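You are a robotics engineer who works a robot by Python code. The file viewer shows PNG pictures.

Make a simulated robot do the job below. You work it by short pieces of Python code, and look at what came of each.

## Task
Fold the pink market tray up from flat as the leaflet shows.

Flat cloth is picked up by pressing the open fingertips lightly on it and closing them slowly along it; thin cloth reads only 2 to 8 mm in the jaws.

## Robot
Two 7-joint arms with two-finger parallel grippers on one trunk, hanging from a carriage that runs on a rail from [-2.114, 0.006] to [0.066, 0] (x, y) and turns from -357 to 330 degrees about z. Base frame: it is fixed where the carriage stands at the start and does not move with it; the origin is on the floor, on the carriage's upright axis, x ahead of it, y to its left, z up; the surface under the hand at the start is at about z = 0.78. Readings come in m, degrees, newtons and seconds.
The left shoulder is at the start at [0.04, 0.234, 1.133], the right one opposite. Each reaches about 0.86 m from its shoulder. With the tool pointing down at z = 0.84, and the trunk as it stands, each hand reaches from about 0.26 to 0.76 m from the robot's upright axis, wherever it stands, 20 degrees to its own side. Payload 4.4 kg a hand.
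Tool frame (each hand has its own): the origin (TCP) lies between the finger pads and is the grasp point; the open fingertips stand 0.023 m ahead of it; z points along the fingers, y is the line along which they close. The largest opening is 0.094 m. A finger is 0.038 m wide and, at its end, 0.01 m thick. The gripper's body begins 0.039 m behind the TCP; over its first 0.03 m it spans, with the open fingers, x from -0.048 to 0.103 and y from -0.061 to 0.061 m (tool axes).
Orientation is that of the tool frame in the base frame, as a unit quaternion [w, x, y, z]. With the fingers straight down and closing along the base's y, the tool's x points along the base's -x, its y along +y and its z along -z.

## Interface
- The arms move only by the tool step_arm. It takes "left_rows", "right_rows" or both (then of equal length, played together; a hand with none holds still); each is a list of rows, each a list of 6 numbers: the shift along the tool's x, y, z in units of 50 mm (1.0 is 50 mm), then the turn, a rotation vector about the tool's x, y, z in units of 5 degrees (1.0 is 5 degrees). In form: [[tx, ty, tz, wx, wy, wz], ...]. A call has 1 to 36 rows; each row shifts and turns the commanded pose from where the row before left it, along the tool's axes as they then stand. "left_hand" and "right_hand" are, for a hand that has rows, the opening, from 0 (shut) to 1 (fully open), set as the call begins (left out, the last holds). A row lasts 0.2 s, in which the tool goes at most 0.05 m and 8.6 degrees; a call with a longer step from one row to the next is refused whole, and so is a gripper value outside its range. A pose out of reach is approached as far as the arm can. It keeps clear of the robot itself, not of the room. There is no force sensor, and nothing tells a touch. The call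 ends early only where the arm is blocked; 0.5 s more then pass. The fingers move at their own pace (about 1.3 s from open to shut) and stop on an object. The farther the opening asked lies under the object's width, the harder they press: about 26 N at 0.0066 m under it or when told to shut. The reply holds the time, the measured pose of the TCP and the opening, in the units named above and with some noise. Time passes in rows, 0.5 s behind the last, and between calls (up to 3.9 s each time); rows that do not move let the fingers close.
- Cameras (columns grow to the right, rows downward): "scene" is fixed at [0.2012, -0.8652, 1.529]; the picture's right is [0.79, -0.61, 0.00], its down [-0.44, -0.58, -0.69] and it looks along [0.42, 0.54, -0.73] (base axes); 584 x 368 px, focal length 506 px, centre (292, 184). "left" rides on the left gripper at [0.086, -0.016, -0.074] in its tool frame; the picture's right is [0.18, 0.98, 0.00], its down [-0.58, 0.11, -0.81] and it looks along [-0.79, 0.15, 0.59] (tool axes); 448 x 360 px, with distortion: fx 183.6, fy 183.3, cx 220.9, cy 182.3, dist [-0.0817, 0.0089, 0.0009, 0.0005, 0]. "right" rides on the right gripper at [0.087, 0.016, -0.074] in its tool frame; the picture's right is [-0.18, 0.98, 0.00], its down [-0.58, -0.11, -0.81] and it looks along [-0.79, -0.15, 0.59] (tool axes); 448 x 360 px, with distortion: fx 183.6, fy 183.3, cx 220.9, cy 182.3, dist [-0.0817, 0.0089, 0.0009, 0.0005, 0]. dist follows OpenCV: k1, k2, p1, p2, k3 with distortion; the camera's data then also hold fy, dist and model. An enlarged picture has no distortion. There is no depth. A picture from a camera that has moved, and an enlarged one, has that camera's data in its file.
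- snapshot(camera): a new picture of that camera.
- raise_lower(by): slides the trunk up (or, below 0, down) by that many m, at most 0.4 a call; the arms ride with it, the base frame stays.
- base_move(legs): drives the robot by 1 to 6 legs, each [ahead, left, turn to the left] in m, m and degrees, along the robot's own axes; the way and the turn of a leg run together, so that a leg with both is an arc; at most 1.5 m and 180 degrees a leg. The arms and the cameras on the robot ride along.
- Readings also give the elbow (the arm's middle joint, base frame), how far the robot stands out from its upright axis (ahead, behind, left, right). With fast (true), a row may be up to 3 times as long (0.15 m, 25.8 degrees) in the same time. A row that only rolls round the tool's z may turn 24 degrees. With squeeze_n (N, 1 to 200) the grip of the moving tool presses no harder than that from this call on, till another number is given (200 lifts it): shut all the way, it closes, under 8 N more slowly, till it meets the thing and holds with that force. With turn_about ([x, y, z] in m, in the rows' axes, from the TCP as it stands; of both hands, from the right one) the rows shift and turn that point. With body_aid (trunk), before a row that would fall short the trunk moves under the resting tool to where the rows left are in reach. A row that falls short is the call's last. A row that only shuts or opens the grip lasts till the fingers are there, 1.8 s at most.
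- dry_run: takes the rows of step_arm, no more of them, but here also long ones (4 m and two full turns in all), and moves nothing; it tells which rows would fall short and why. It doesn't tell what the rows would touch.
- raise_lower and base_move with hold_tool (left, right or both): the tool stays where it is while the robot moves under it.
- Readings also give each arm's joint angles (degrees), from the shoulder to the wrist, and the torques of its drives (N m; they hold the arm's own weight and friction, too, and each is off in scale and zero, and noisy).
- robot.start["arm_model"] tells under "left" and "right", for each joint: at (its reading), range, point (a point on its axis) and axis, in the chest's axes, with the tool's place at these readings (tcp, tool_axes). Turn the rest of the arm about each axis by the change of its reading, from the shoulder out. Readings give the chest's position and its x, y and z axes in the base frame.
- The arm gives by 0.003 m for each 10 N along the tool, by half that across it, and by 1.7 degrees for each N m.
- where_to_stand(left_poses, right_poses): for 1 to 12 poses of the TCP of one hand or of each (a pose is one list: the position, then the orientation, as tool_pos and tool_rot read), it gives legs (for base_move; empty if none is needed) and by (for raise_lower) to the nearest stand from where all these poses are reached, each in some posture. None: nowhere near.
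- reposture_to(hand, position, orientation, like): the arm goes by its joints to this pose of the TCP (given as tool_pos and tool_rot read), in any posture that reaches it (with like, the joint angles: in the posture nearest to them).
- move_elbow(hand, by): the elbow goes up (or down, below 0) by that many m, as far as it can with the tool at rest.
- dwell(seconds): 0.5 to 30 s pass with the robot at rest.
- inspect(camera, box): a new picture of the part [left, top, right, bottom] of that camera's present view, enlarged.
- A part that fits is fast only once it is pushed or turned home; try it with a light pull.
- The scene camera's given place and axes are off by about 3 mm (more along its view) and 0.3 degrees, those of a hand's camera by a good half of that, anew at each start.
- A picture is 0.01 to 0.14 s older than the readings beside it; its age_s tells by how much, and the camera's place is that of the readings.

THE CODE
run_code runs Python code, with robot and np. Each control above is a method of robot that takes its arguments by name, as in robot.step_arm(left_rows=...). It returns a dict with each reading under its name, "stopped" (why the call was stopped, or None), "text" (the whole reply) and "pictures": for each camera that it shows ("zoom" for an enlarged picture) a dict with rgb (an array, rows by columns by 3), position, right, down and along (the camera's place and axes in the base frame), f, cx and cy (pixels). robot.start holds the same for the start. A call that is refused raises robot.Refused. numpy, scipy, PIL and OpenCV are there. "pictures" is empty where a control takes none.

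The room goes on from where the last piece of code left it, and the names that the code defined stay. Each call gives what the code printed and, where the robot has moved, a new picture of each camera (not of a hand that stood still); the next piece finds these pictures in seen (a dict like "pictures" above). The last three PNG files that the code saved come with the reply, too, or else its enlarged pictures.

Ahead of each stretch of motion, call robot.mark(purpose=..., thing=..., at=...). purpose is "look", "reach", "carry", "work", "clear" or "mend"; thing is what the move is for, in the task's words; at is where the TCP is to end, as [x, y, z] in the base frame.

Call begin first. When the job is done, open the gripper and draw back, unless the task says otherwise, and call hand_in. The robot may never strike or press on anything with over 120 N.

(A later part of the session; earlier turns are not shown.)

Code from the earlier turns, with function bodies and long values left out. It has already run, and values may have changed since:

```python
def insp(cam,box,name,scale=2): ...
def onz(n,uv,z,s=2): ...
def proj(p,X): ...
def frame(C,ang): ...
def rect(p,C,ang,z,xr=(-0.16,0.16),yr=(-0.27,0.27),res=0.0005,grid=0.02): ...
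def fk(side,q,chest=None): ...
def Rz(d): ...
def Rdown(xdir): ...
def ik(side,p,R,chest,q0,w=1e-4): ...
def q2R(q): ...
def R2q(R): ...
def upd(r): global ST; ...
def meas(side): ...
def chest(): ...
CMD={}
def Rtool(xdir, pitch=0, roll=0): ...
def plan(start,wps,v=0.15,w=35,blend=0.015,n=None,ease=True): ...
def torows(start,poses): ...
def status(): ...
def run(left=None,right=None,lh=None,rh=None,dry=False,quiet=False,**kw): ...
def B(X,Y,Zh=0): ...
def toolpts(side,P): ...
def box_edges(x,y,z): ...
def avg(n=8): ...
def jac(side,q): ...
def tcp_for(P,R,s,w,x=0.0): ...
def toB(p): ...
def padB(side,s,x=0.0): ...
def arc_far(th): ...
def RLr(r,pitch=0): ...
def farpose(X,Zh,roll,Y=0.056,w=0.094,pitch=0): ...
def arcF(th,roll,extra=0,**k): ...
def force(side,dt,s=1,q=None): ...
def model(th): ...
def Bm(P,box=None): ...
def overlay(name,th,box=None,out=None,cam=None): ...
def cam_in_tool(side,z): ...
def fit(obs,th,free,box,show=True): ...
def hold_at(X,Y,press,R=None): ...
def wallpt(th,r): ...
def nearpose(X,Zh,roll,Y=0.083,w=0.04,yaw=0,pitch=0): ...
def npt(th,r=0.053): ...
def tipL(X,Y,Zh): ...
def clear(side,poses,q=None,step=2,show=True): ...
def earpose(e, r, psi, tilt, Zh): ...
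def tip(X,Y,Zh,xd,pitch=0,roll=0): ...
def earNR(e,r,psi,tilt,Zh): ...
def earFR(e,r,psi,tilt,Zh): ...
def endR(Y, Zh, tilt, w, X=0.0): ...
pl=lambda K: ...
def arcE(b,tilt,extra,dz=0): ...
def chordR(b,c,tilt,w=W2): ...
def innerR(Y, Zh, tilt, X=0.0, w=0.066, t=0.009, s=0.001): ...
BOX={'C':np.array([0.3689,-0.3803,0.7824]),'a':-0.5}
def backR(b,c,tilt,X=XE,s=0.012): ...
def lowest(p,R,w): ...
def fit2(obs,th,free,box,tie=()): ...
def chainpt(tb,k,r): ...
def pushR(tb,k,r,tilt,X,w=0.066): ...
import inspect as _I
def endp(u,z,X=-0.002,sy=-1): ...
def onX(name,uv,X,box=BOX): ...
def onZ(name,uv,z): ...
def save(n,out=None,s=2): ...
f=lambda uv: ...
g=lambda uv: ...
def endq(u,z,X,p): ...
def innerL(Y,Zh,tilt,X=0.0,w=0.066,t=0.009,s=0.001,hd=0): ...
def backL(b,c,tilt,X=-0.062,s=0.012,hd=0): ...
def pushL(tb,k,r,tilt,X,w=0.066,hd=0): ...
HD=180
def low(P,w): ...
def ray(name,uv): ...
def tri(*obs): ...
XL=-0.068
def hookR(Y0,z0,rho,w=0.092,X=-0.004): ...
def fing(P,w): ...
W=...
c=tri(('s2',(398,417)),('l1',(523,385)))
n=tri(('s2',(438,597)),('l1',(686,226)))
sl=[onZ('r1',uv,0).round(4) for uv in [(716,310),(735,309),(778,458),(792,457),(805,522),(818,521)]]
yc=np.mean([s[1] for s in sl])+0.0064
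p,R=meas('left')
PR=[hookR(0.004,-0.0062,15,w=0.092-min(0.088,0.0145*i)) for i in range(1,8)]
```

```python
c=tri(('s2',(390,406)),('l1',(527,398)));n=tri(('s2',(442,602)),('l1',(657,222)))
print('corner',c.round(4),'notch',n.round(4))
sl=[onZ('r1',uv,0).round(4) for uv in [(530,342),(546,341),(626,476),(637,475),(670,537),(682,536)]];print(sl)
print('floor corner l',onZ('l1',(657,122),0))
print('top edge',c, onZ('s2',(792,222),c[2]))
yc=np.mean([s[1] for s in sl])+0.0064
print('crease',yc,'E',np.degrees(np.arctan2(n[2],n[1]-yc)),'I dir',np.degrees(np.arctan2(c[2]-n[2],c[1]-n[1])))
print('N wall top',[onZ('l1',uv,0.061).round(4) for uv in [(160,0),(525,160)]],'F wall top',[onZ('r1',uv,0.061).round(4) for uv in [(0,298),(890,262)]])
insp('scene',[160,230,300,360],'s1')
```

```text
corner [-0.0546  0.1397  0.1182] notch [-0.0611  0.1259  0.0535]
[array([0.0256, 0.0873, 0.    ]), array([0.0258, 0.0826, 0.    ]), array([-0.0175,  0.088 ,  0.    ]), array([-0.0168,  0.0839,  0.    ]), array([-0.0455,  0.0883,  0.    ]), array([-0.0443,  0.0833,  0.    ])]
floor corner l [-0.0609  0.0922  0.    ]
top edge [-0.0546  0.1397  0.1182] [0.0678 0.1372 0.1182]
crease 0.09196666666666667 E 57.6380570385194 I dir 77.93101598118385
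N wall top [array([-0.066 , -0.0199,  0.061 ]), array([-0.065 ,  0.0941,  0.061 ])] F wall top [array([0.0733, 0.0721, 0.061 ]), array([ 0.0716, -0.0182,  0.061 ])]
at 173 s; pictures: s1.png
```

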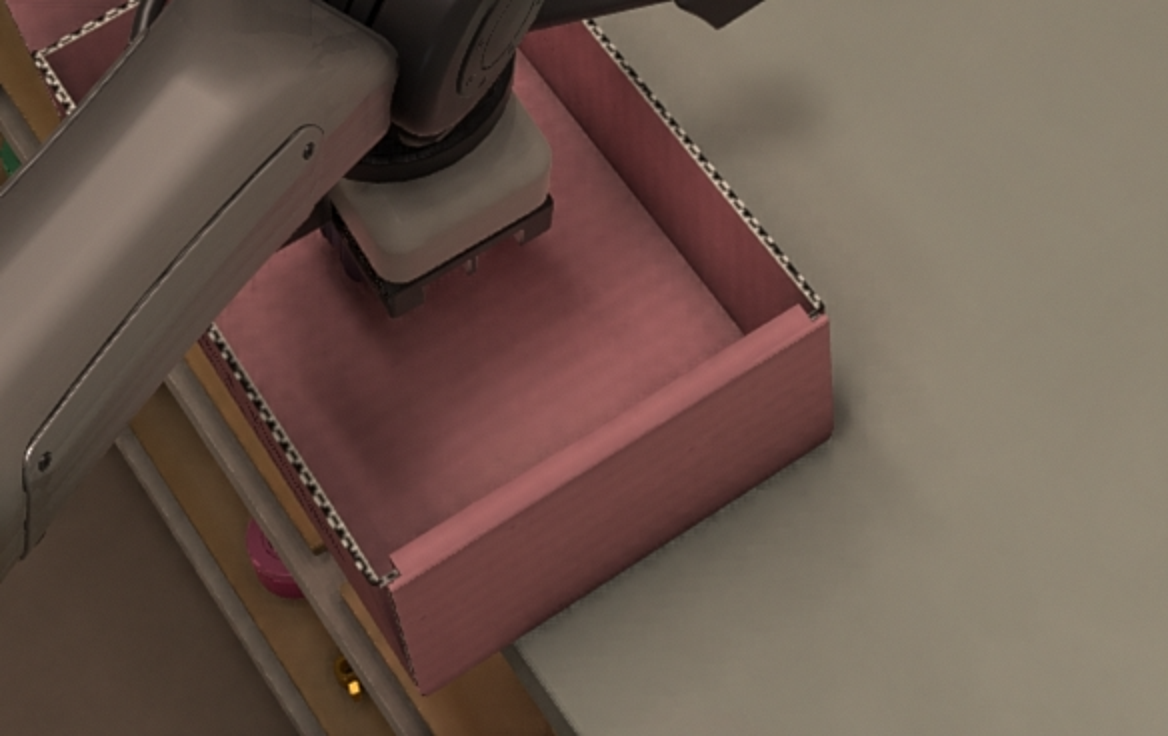

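```python
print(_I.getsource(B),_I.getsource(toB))
PR=[hookR(0.004,-0.0062,r_,w=0.004) for r_ in (17,20,23,26,28)]
Cn=B(0.004,-0.0165,0);BOX['C']=Cn;BOX['a']=-1.3;a=-1.3;DY=0
print(BOX,toB(CMD['left'][0]+CMD['left'][1]@np.array([0,-0.042,0.022])))
W=[pushL(66,24,0.046,21,-0.032,hd=HD),pushL(76,28,0.046,15,-0.02,hd=HD),pushL(87,37,0.046,8,-0.008,hd=HD),pushL(90,52,0.046,3,-0.001,hd=HD),pushL(90,66,0.046,0,0.0,hd=HD)]
PL=plan(CMD['left'],W,v=0.07,w=20,blend=0.005)
for p,R in PL: print(toB(p+R@np.array([0,-0.042,0.022])).round(4))
clear('left',PL);run(left=PL,right=PR,dry=True)
```

```text
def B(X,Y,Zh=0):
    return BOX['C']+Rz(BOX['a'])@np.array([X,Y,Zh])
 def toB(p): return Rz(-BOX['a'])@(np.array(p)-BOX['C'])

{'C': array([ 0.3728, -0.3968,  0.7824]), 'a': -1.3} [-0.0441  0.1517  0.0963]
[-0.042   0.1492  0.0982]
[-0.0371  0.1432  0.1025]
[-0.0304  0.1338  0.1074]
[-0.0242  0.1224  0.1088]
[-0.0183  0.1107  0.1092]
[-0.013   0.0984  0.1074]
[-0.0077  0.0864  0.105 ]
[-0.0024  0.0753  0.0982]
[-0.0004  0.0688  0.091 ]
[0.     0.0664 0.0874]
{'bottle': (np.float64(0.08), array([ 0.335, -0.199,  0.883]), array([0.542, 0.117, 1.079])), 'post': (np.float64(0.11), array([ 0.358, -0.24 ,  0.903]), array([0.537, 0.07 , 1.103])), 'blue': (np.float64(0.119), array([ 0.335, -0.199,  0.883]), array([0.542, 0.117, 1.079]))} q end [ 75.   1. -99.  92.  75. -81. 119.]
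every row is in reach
at 173 s; pictures: scene
```

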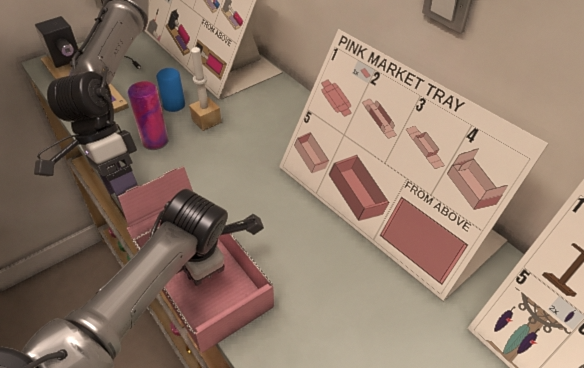

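```python
robot.mark(purpose='work',thing='left end wall of the tray (fold it upright and start the inner wall over)',at=list(PL[-1][0]))
run(left=PL,right=PR)
insp('left',[60,0,340,224],'l1')
insp('scene',[90,130,290,290],'s2')
insp('right',[0,40,230,224],'r1')
```

```text
left p [ 0.3775 -0.2886  0.8942] err mm [ 2.3 -0.1  2.4] rot err [-0.    0.    0.04] w 0.0658 elbow [0.5111, 0.0028, 1.1265]
   q [77.9, 1.0, -101.4, 91.8, 77.4, -79.0, 119.0] tq [18.64, -0.56, 9.43, 1.49, -0.34, 0.17, 0.02]
right p [ 0.3716 -0.3793  0.8057] err mm [ 6.7 -1.9  4. ] rot err [-0.34 -0.11 -0.47] w 0.0024 elbow [0.061, -0.5384, 1.0089]
   q [44.0, 44.3, -66.8, 95.7, -95.5, 73.4, 14.9] tq [9.08, 8.13, 1.71, -0.33, -0.94, 0.36, -0.07]
t 175.2 chest z 1.2101 stopped None
at 175 s; pictures: scene, right, left, l1.png, s2.png, r1.png
```

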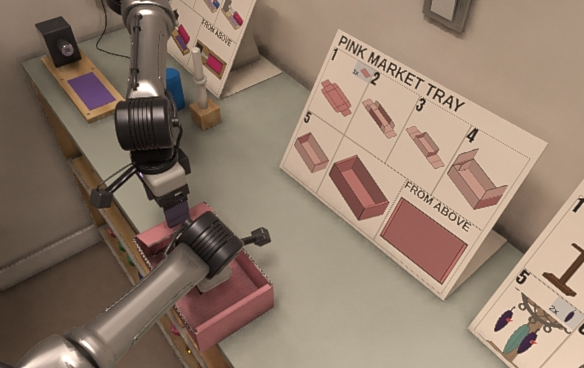

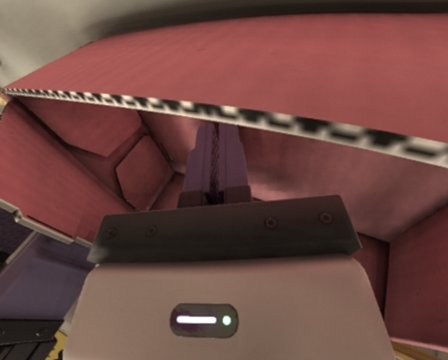

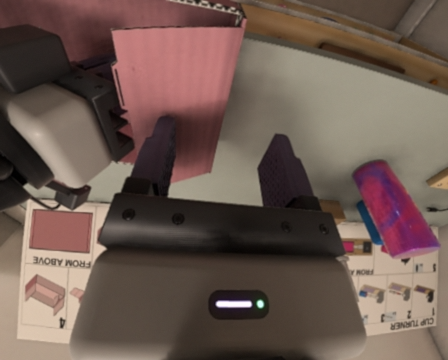

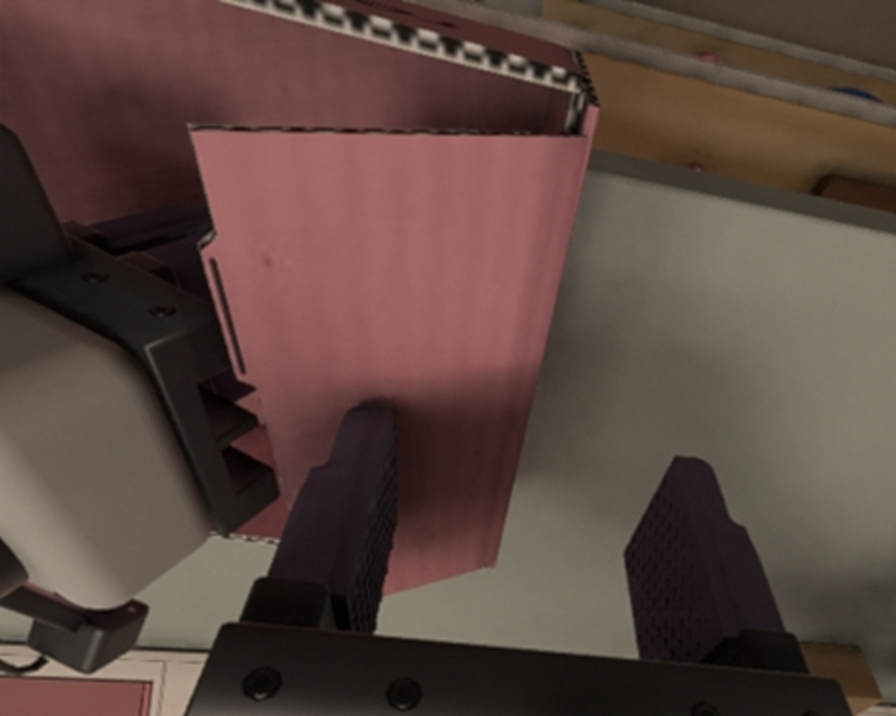

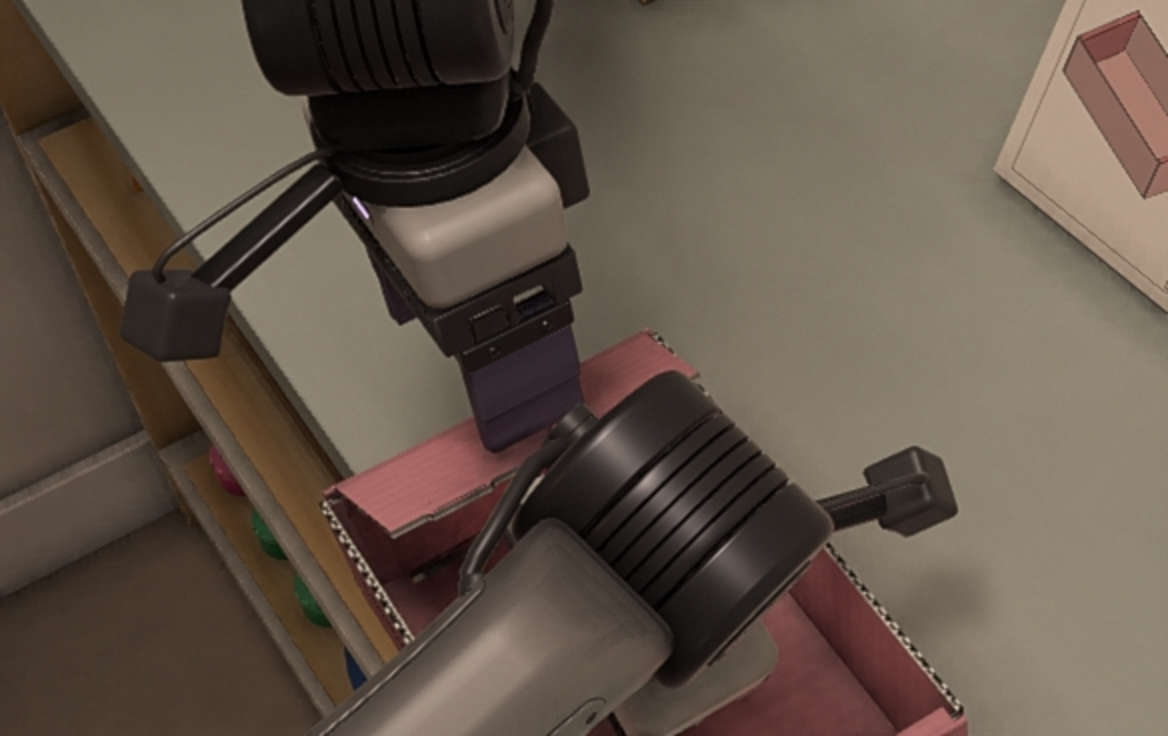

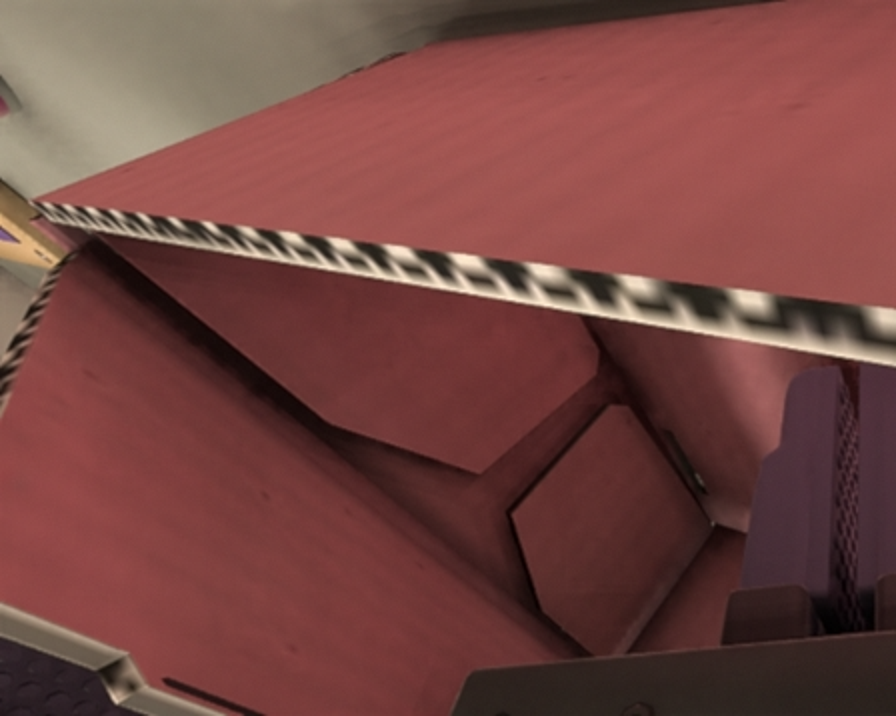

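```python
park=(np.array([0.26,-0.56,0.96]),Rtool(-10,0,0))
PR=plan(CMD['right'],[hookR(0.016,0.004,28,w=0.004),hookR(-0.010,0.045,26,w=0.004),hookR(-0.06,0.10,16,w=0.004,X=-0.02),park],v=0.14,w=30,blend=0.008)
e=pushL(90,90,0.045,0,-0.002,hd=HD)
PL=[CMD['left']]+plan(CMD['left'],[pushL(90,72,0.046,0,-0.001,hd=HD),e],v=0.03,blend=0.003,n=6)
print(len(PR));print(low(PR,0.004))
run(left=PL,right=PR,dry=True)
robot.mark(purpose='work',thing='left inner wall of the tray (roll it over the ears); right hand draws back',at=list(e[0]))
run(left=PL,right=PR)
print(padB('left',-1),padB('left',1))
insp('left',[100,0,340,192],'l1')
insp('scene',[110,170,310,360],'s1')
```

```text
13
[[ 0.013  0.017  0.038 -0.   ]
 [ 0.015  0.008  0.029  0.015]
 [ 0.015 -0.006  0.015  0.037]
 [ 0.011 -0.023 -0.001  0.058]
 [ 0.006 -0.041 -0.018  0.077]
 [-0.    -0.058 -0.035  0.097]
 [-0.014 -0.078 -0.054  0.108]
 [-0.028 -0.099 -0.073  0.117]
 [-0.043 -0.119 -0.093  0.126]
 [-0.058 -0.14  -0.112  0.136]
 [-0.073 -0.16  -0.132  0.145]
 [-0.084 -0.174 -0.145  0.152]
 [-0.088 -0.18  -0.151  0.155]]
every row is in reach
left p [ 0.3754 -0.2919  0.8758] err mm [2.3 0.7 2. ] rot err [-0.23  0.    0.15] w 0.066 elbow [0.5084, -0.0034, 1.1171]
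   q [77.3, 0.2, -103.1, 90.1, 76.8, -77.1, 118.9] tq [17.65, -1.8, 9.04, 1.82, 0.02, -0.12, -0.15]
right p [ 0.2633 -0.5587  0.9585] err mm [ 3.3  1.3 -1.5] rot err [ 0.03  0.34 -0.33] w 0.0045 elbow [-0.0611, -0.5923, 1.1335]
   q [55.1, 71.0, -62.4, 112.3, -102.0, 89.3, 21.9] tq [13.07, 8.99, 8.29, 0.44, -0.14, -0.14, -0.07]
t 178.9 chest z 1.2061 stopped None
[0.0004 0.0719 0.0705] [0.0002 0.1379 0.0703]
at 179 s; pictures: scene, right, left, l1.png, s1.png
```

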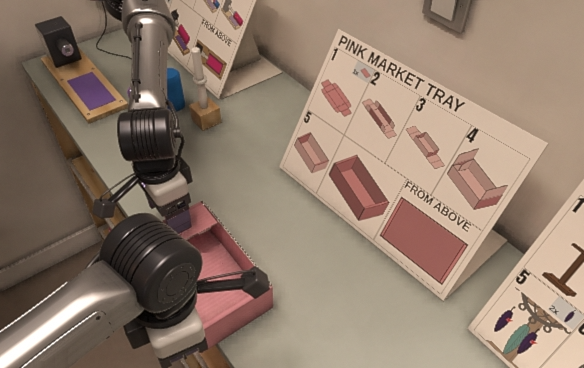

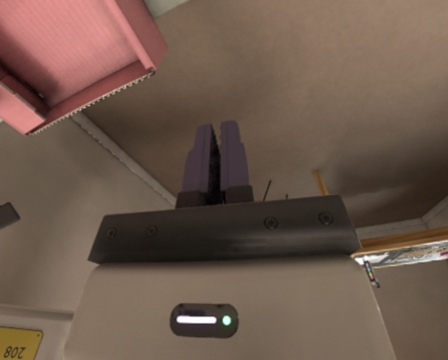

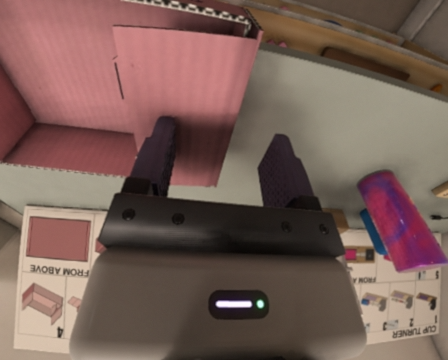

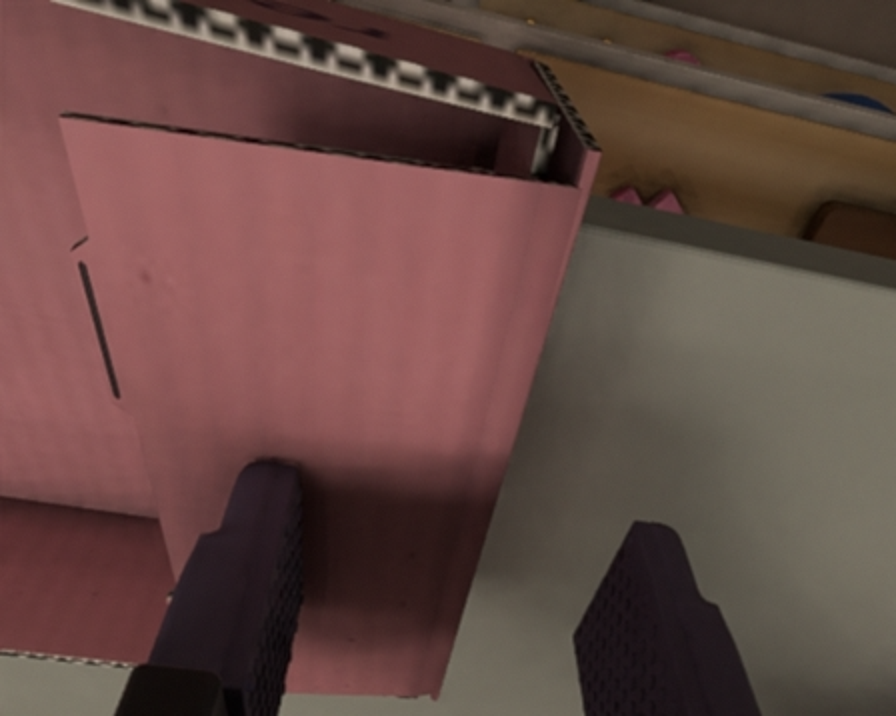

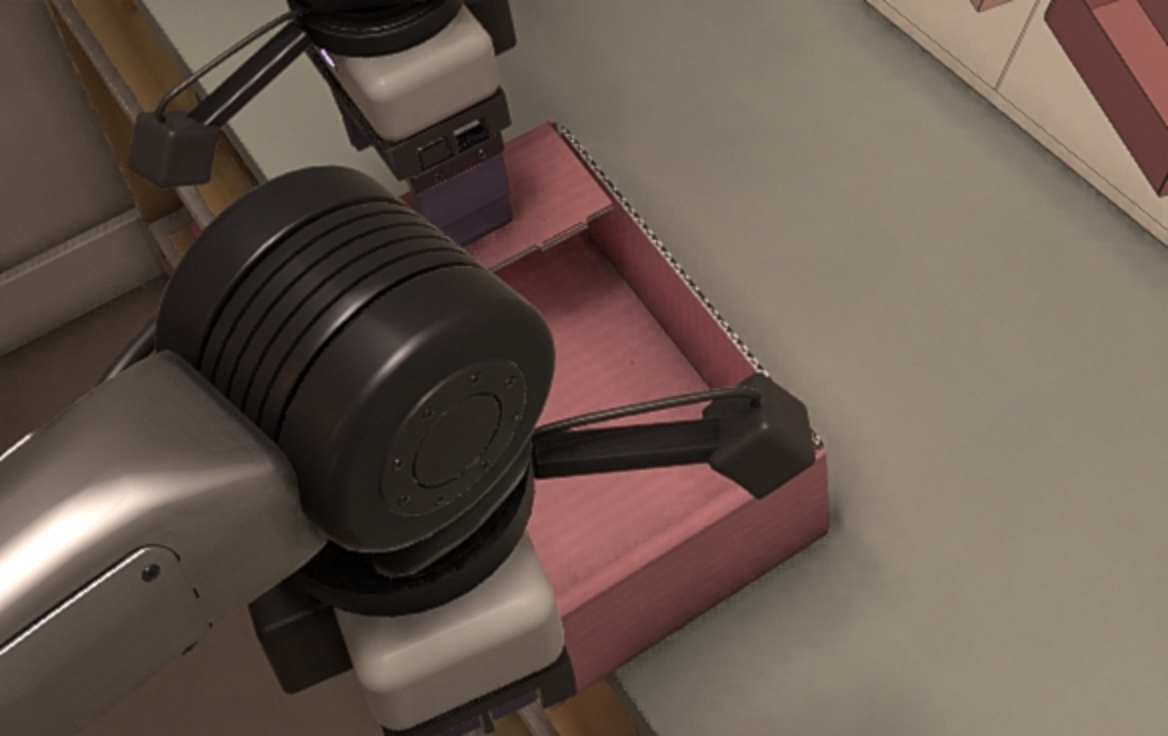

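```python
print('E top near',onZ('l1',(600,152),0.062),'E top far',onZ('l1',(439,698),0.062),'E bottom',onZ('l1',(540,63),-0.001),'wall end',onZ('l1',(556,112),0.061),'corner',onZ('l1',(61,116),0.071))
print('N top',[onZ('l1',uv,0.061).round(4) for uv in [(100,0),(550,115)]])
print('scene', onZ('s1',(556,121),0.062), onZ('s1',(828,455),0.062))
insp('left',[215,0,280,60],'l2')
```

```text
E top near [-0.0672  0.113   0.062 ] E top far [0.0644 0.1136 0.062 ] E bottom [-0.0665  0.1102 -0.001 ] wall end [-0.0697  0.106   0.061 ] corner [-0.0597  0.0462  0.071 ]
N top [array([-0.0689,  0.0497,  0.061 ]), array([-0.0693,  0.1054,  0.061 ])]
scene [0.0664 0.1101 0.062 ] [ 0.0663 -0.1123  0.062 ]
at 179 s; pictures: l2.png
```

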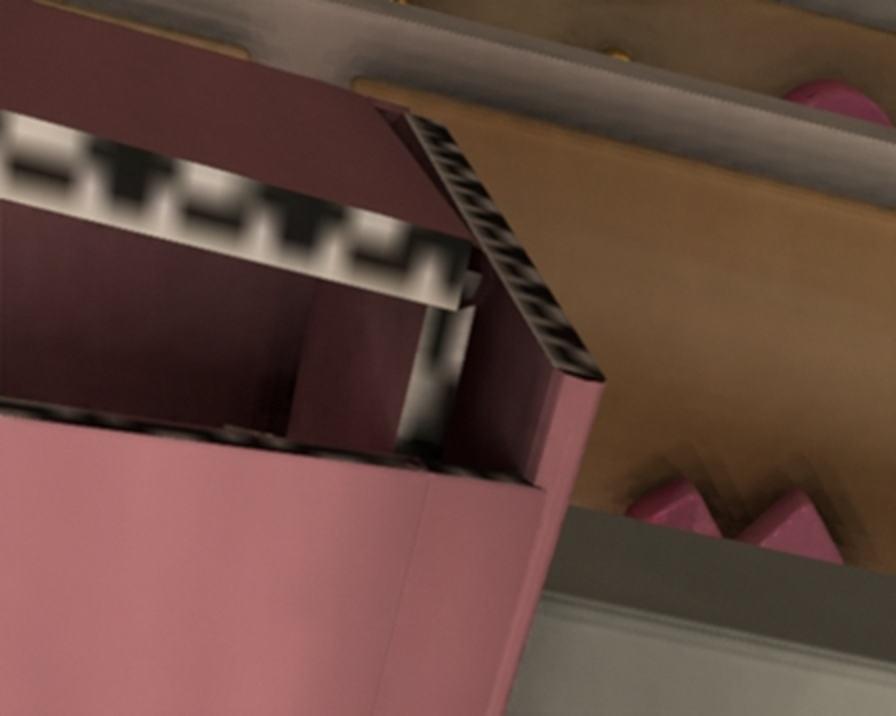

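```python
def endL(u,z,X=-0.002,p=0): return tip(X,0.1085-u,z,180,-p)
P=[endL(0.009,0.066),endL(0.014,0.061),endL(0.014,0.054),endL(0.014,0.047),endL(0.014,0.040),endL(0.014,0.035),endL(0.014,0.033)]
robot.mark(purpose='work',thing='left inner wall of the tray (roll it over the ears)',at=list(P[-1][0]))
run(left=P,lh=0.046/0.094)
print(padB('left',-1),padB('left',1))
insp('left',[100,0,340,192],'l1')
insp('scene',[110,170,310,360],'s1')
```

```text
left p [ 0.3746 -0.3004  0.8403] err mm [1.7 1.9 1.9] rot err [-0.34  0.    0.15] w 0.046 elbow [0.4921, -0.0126, 1.0955]
   q [73.3, -1.9, -104.9, 84.5, 74.0, -74.5, 116.8] tq [16.35, -2.51, 8.23, 1.88, 0.12, -0.11, -0.17]
right p [ 0.2633 -0.559   0.9585] err mm [ 3.3  1.  -1.5] rot err [ 0.03  0.34 -0.33] w 0.0045 elbow [-0.0622, -0.5926, 1.1391]
   q [55.2, 71.0, -63.2, 112.1, -102.2, 88.6, 21.9] tq [13.34, 9.33, 8.4, 0.72, -0.05, -0.12, -0.1]
t 180.7 chest z 1.211 stopped None
[-0.0003  0.0733  0.035 ] [-0.0004  0.1193  0.0348]
at 181 s; pictures: scene, left, l1.png, s1.png
```

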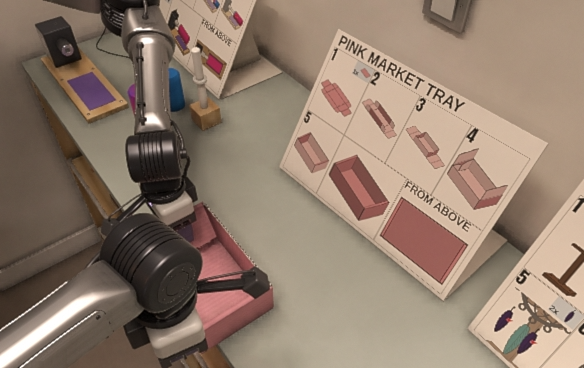

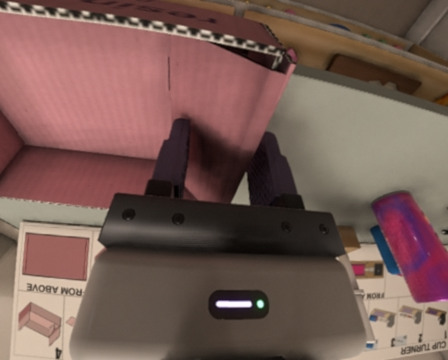

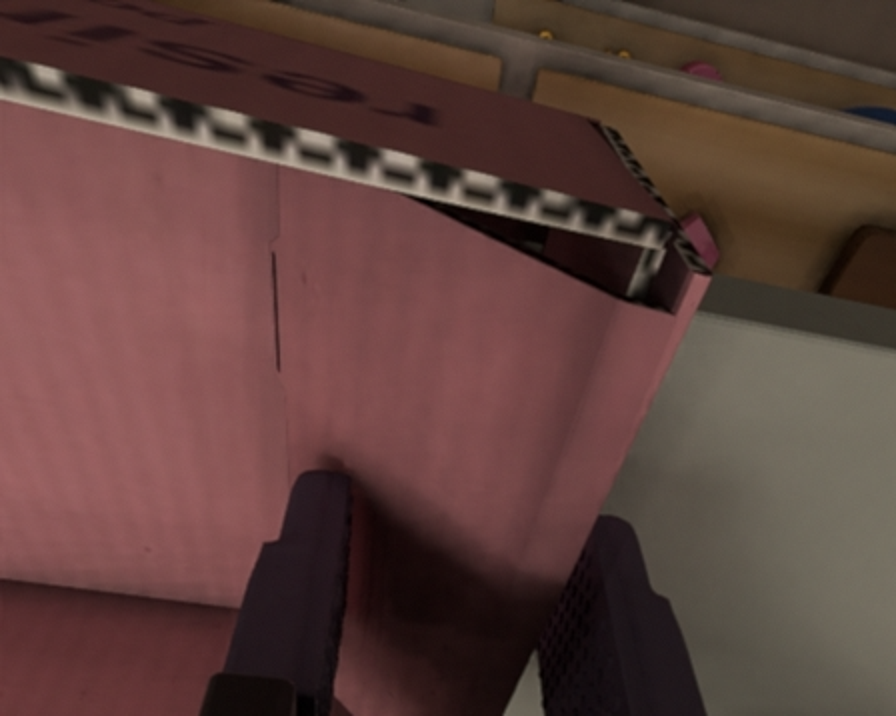

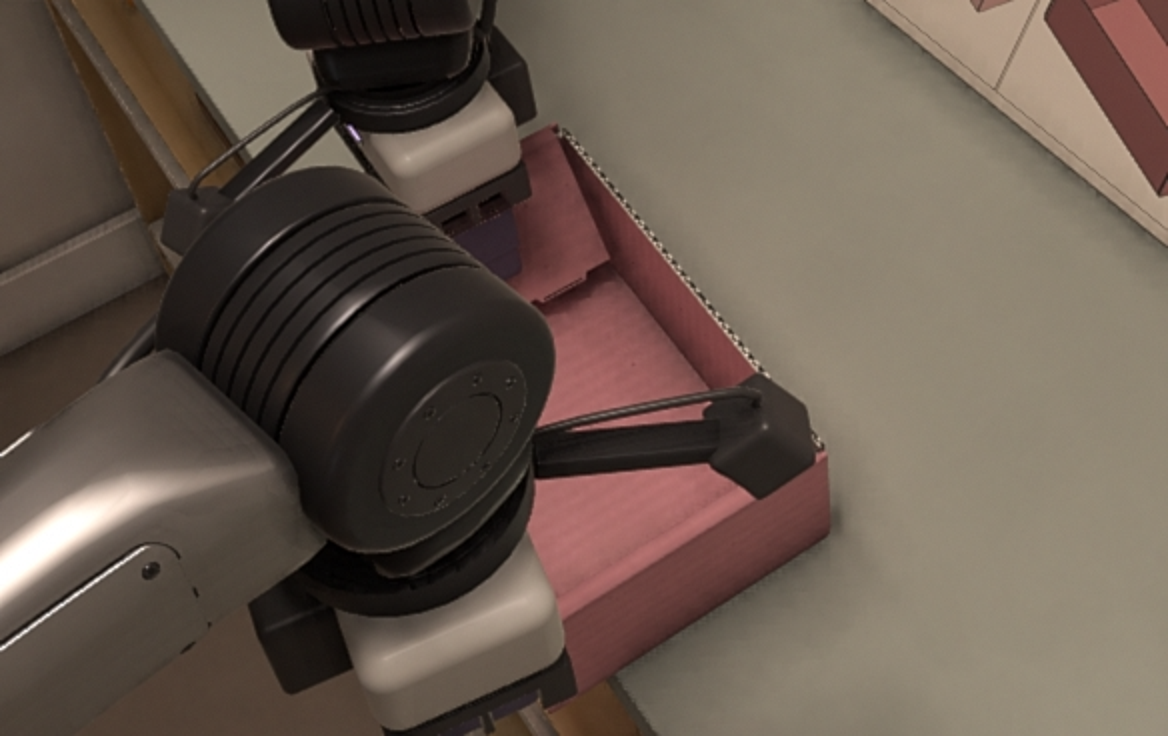

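```python
P=[endL(0.011,0.030,-0.001,5),endL(0.007,0.027,0.0,11),endL(0.005,0.024,0.001,15),endL(0.005,0.022,0.001,15),endL(0.005,0.022,0.001,15)]
print(P[-1][1].round(2),toB(P[-1][0]+P[-1][1]@np.array([0.086,-0.016,-0.074])))
clear('left',P)
robot.mark(purpose='work',thing='left inner wall (press it out against the ears)',at=list(P[-1][0]))
run(left=P,lh=0.007/0.094)
print(padB('left',-1),padB('left',1))
insp('left',[120,30,340,206],'l1')
insp('scene',[110,170,310,360],'s1')
```

```text
[[-0.97  0.02  0.26]
 [ 0.02  1.   -0.01]
 [-0.26  0.   -0.97]] [-0.1072  0.0875  0.0934]
{'bottle': (np.float64(0.098), array([ 0.372, -0.299,  0.835]), array([ 0.488, -0.016,  1.095])), 'post': (np.float64(0.113), array([ 0.372, -0.299,  0.835]), array([ 0.488, -0.016,  1.095])), 'blue': (np.float64(0.156), array([ 0.372, -0.299,  0.835]), array([ 0.488, -0.016,  1.095]))} q end [  74.   -5. -111.   88.   61.  -80.  127.]
left p [ 0.3704 -0.2925  0.8337] err mm [0.2 0.7 7.1] rot err [-0.66  0.3   0.17] w 0.0201 elbow [0.486, -0.026, 1.1099]
   q [75.3, -5.0, -111.8, 88.7, 62.4, -78.2, 128.9] tq [12.63, -1.48, 5.2, 1.18, -0.1, 0.05, -0.32]
right p [ 0.2642 -0.5583  0.9581] err mm [ 4.2  1.7 -1.9] rot err [ 0.03  0.34 -0.33] w 0.0045 elbow [-0.0577, -0.5901, 1.1392]
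   q [54.9, 70.9, -63.4, 111.9, -102.6, 88.1, 21.9] tq [13.3, 9.71, 8.31, 0.85, -0.03, -0.09, -0.12]
t 181.9 chest z 1.2142 stopped None
[0.0011 0.094  0.0292] [0.0011 0.1141 0.0289]
at 182 s; pictures: scene, left, l1.png, s1.png
```

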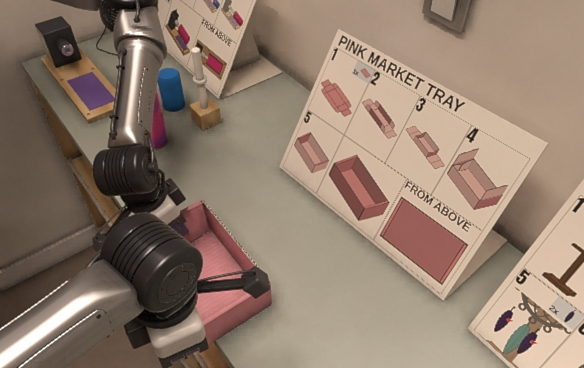

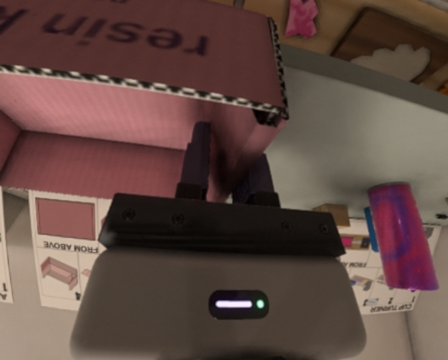

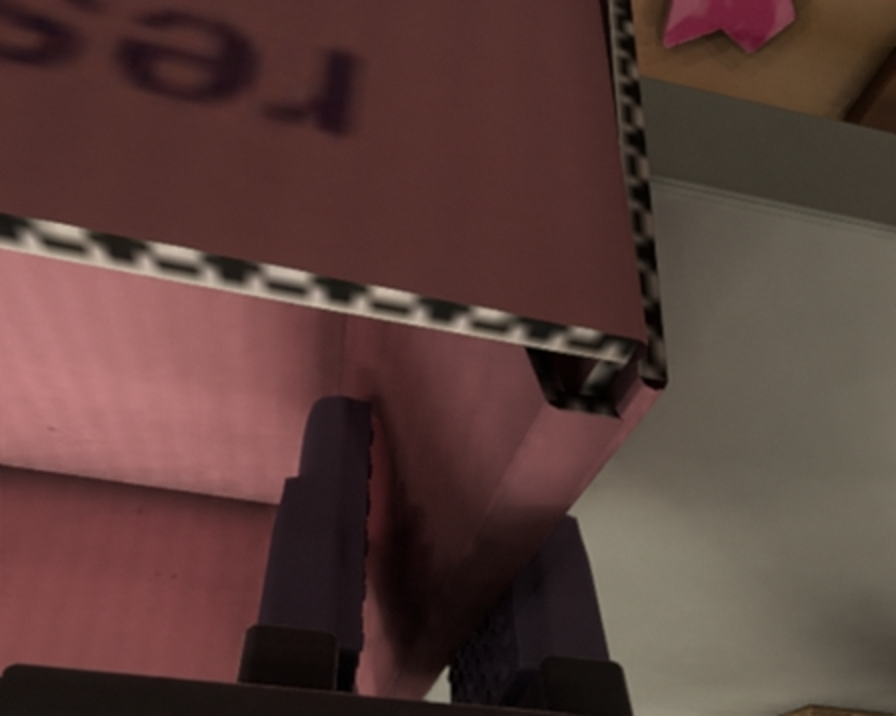

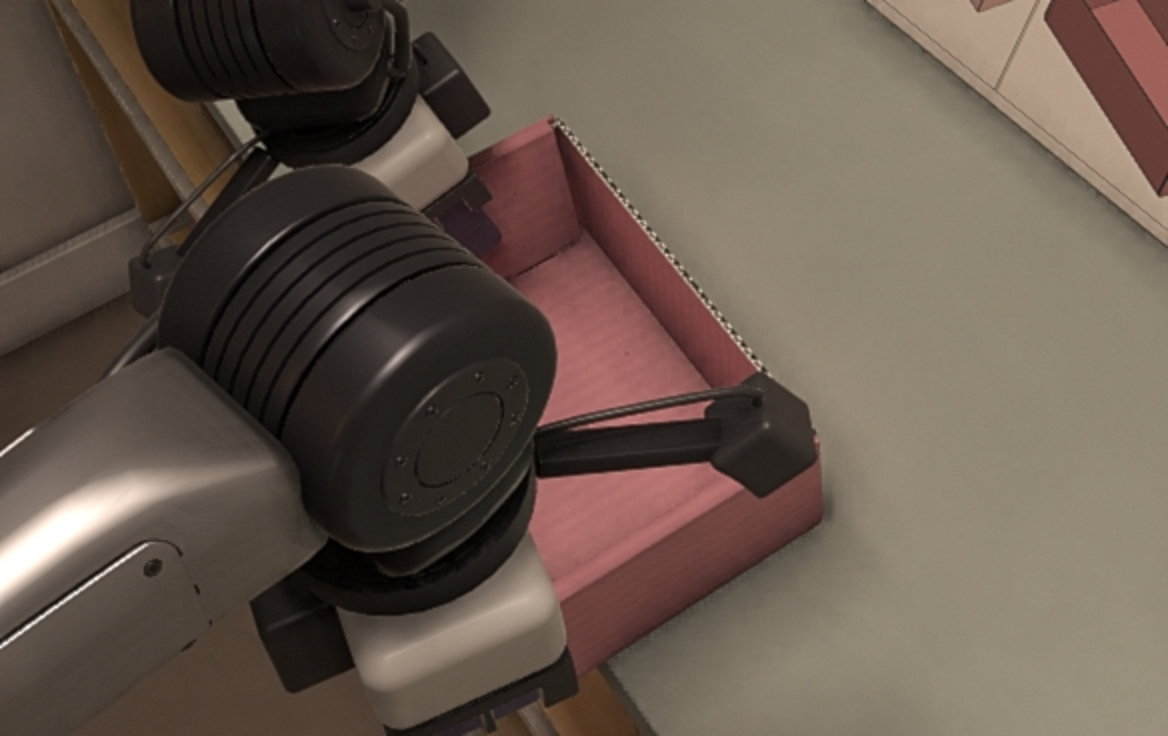

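```python
upd(robot.dwell(seconds=0.5)); status(); print(padB('left',-1),padB('left',1))
insp('left',[235,85,295,135],'l2')
insp('scene',[165,195,235,255],'s2')
```

```text
left p [ 0.3704 -0.2925  0.8337] err mm [0.2 0.7 7.1] rot err [-0.66  0.3   0.17] w 0.0199 elbow [0.4834, -0.0273, 1.1092]
   q [75.3, -5.0, -111.8, 88.7, 62.4, -78.2, 128.9] tq [13.24, -1.76, 5.22, 1.25, 0.0, 0.13, -0.39]
right p [ 0.2641 -0.5584  0.9581] err mm [ 4.1  1.6 -1.9] rot err [ 0.03  0.34 -0.33] w 0.0045 elbow [-0.0582, -0.5937, 1.1417]
   q [54.9, 70.9, -63.4, 111.9, -102.5, 88.2, 21.9] tq [13.74, 9.51, 8.36, 0.8, -0.03, -0.09, -0.12]
t 182.5 chest z 1.2141 stopped None
[0.0011 0.0941 0.0292] [0.0011 0.114  0.0289]
at 183 s; pictures: scene, l2.png, s2.png
```

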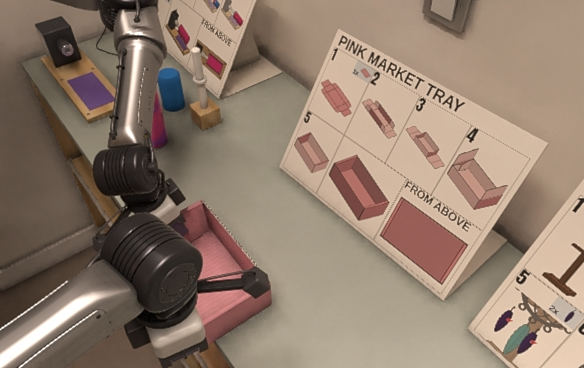

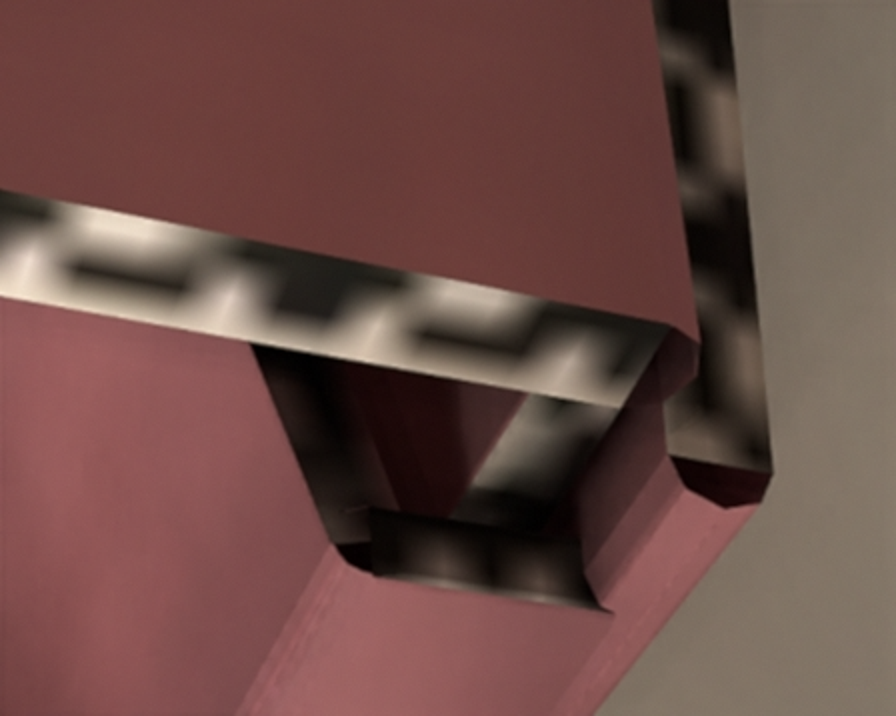

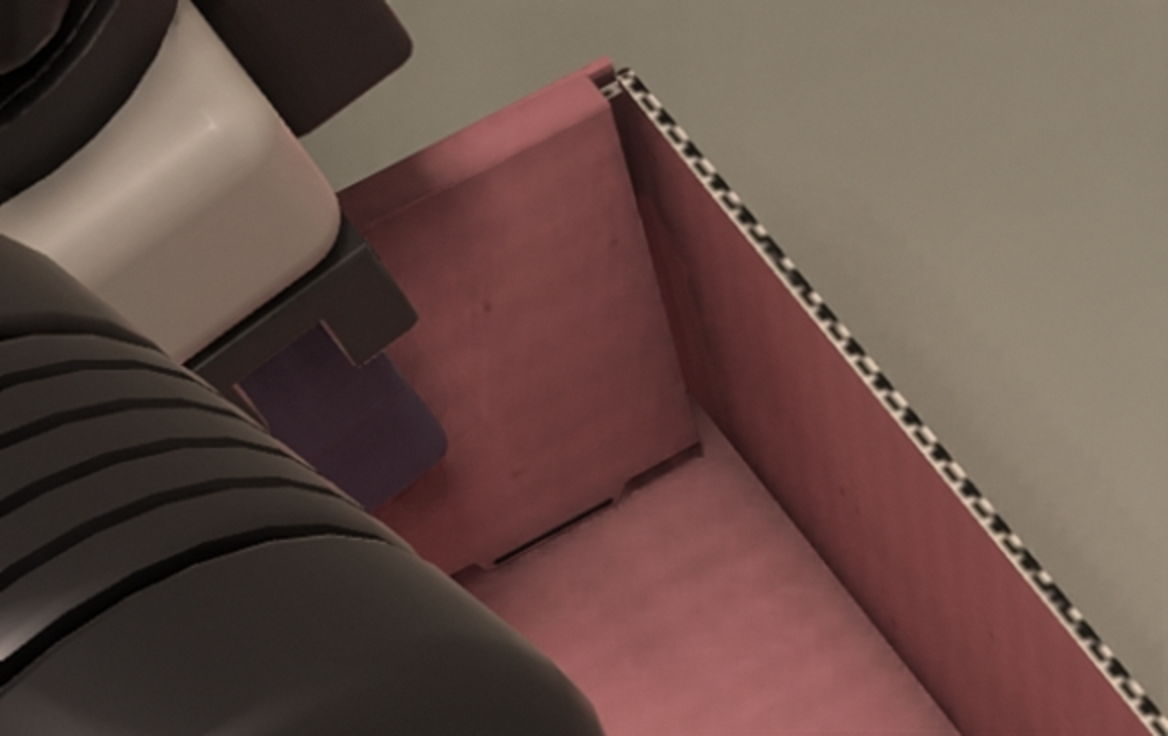

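```python
DX=0.09
P=[endL(0.005,0.026,0.001,15),endL(0.005,0.0285,0.002,15)]+plan(endL(0.005,0.0285,0.002,15),[endL(0.005,0.028,DX,15)],v=0.08)
clear('left',P);run(left=P,dry=True)
robot.mark(purpose='carry',thing='pink market tray (slide it back onto the table while squeezing the inner wall out)',at=list(P[-1][0]))
run(left=P)
print(padB('left',-1),padB('left',1))
insp('left',[120,30,340,206],'l1')
insp('scene',[160,150,360,340],'s1')
```

```text
{'bottle': (np.float64(0.108), array([ 0.459, -0.295,  0.833]), array([ 0.502, -0.003,  1.11 ])), 'post': (np.float64(0.117), array([ 0.459, -0.295,  0.833]), array([ 0.502, -0.003,  1.11 ])), 'blue': (np.float64(0.162), array([ 0.459, -0.295,  0.833]), array([ 0.502, -0.003,  1.11 ]))} q end [  75.   -0. -109.   80.   64.  -75.  115.]
every row is in reach
left p [ 0.4599 -0.293   0.835 ] err mm [0.8 2.3 2.4] rot err [-0.05  0.05 -0.09] w 0.0091 elbow [0.5046, -0.004, 1.116]
   q [76.8, -0.3, -110.5, 80.6, 65.0, -74.1, 115.8] tq [19.33, -0.22, 8.01, 0.56, -0.38, -0.04, -0.18]
right p [ 0.264  -0.5588  0.9591] err mm [ 4.   1.2 -0.9] rot err [ 0.03  0.34 -0.33] w 0.0045 elbow [-0.0582, -0.5937, 1.1417]
   q [55.0, 71.0, -63.3, 112.0, -102.5, 88.3, 21.9] tq [13.11, 9.24, 8.18, 0.57, -0.07, -0.1, -0.1]
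t 184.9 chest z 1.2133 stopped None
[0.0907 0.1012 0.0304] [0.0907 0.1103 0.0304]
at 185 s; pictures: scene, left, l1.png, s1.png
```

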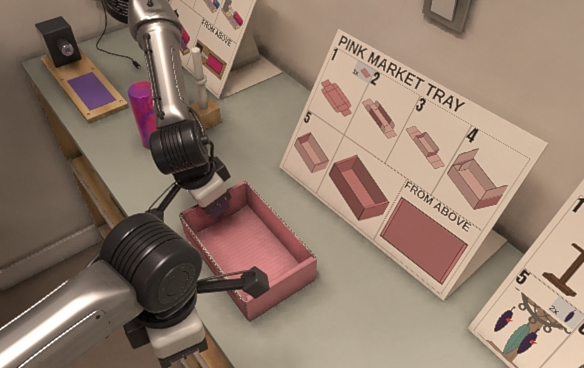

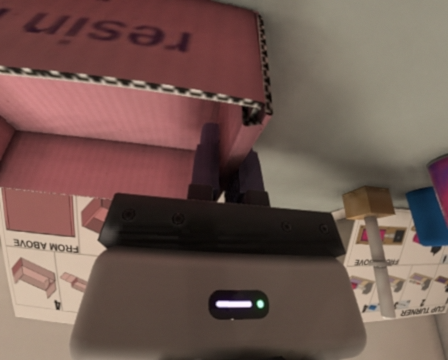

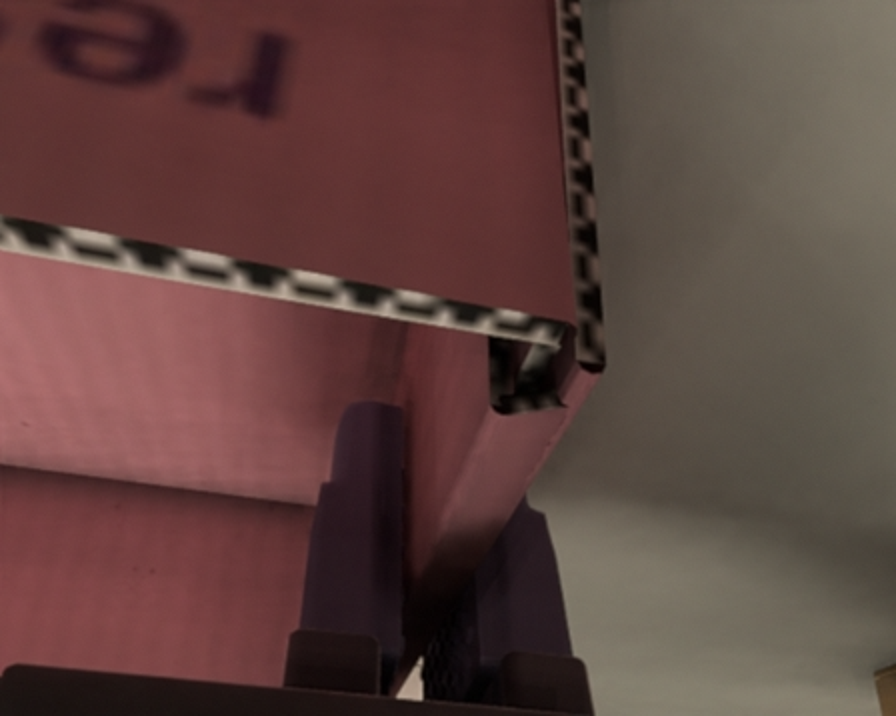

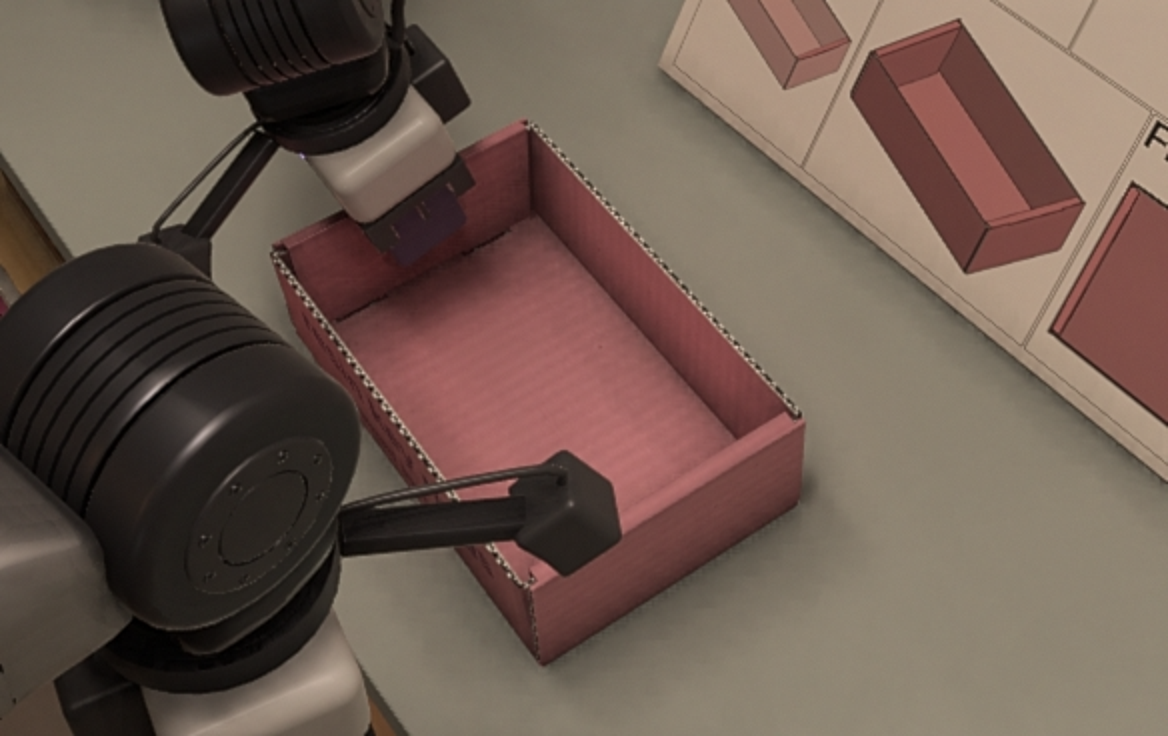

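```python
P=[endL(0.005,z,DX,15) for z in (0.023,0.016,0.009,0.003,-0.003,-0.007,-0.008)]
robot.mark(purpose='work',thing='left inner wall (press its top down until the tabs click)',at=list(endL(0.005,0.008,DX,15)[0]))
run(left=P)
print(padB('left',-1),padB('left',1))
insp('left',[120,60,340,236],'l1')
insp('scene',[180,165,270,235],'s1')
```

```text
left p [ 0.4609 -0.294   0.8127] err mm [ 1.8  1.3 16.1] rot err [0.06 0.75 0.03] w 0.0095 elbow [0.4963, -0.0083, 1.1024]
   q [74.6, -1.4, -111.5, 77.1, 64.7, -72.0, 114.6] tq [5.69, -1.13, -0.63, -1.21, -0.49, 1.49, -0.21]
right p [ 0.2646 -0.5578  0.9585] err mm [ 4.6  2.2 -1.5] rot err [ 0.03  0.34 -0.33] w 0.0045 elbow [-0.0582, -0.5937, 1.1417]
   q [54.8, 70.9, -63.4, 111.9, -102.6, 88.1, 21.9] tq [13.3, 9.06, 8.34, 0.68, -0.02, -0.07, -0.1]
t 186.5 chest z 1.2147 stopped None
[0.0915 0.1001 0.008 ] [0.0914 0.1096 0.008 ]
at 187 s; pictures: scene, left, l1.png, s1.png
```

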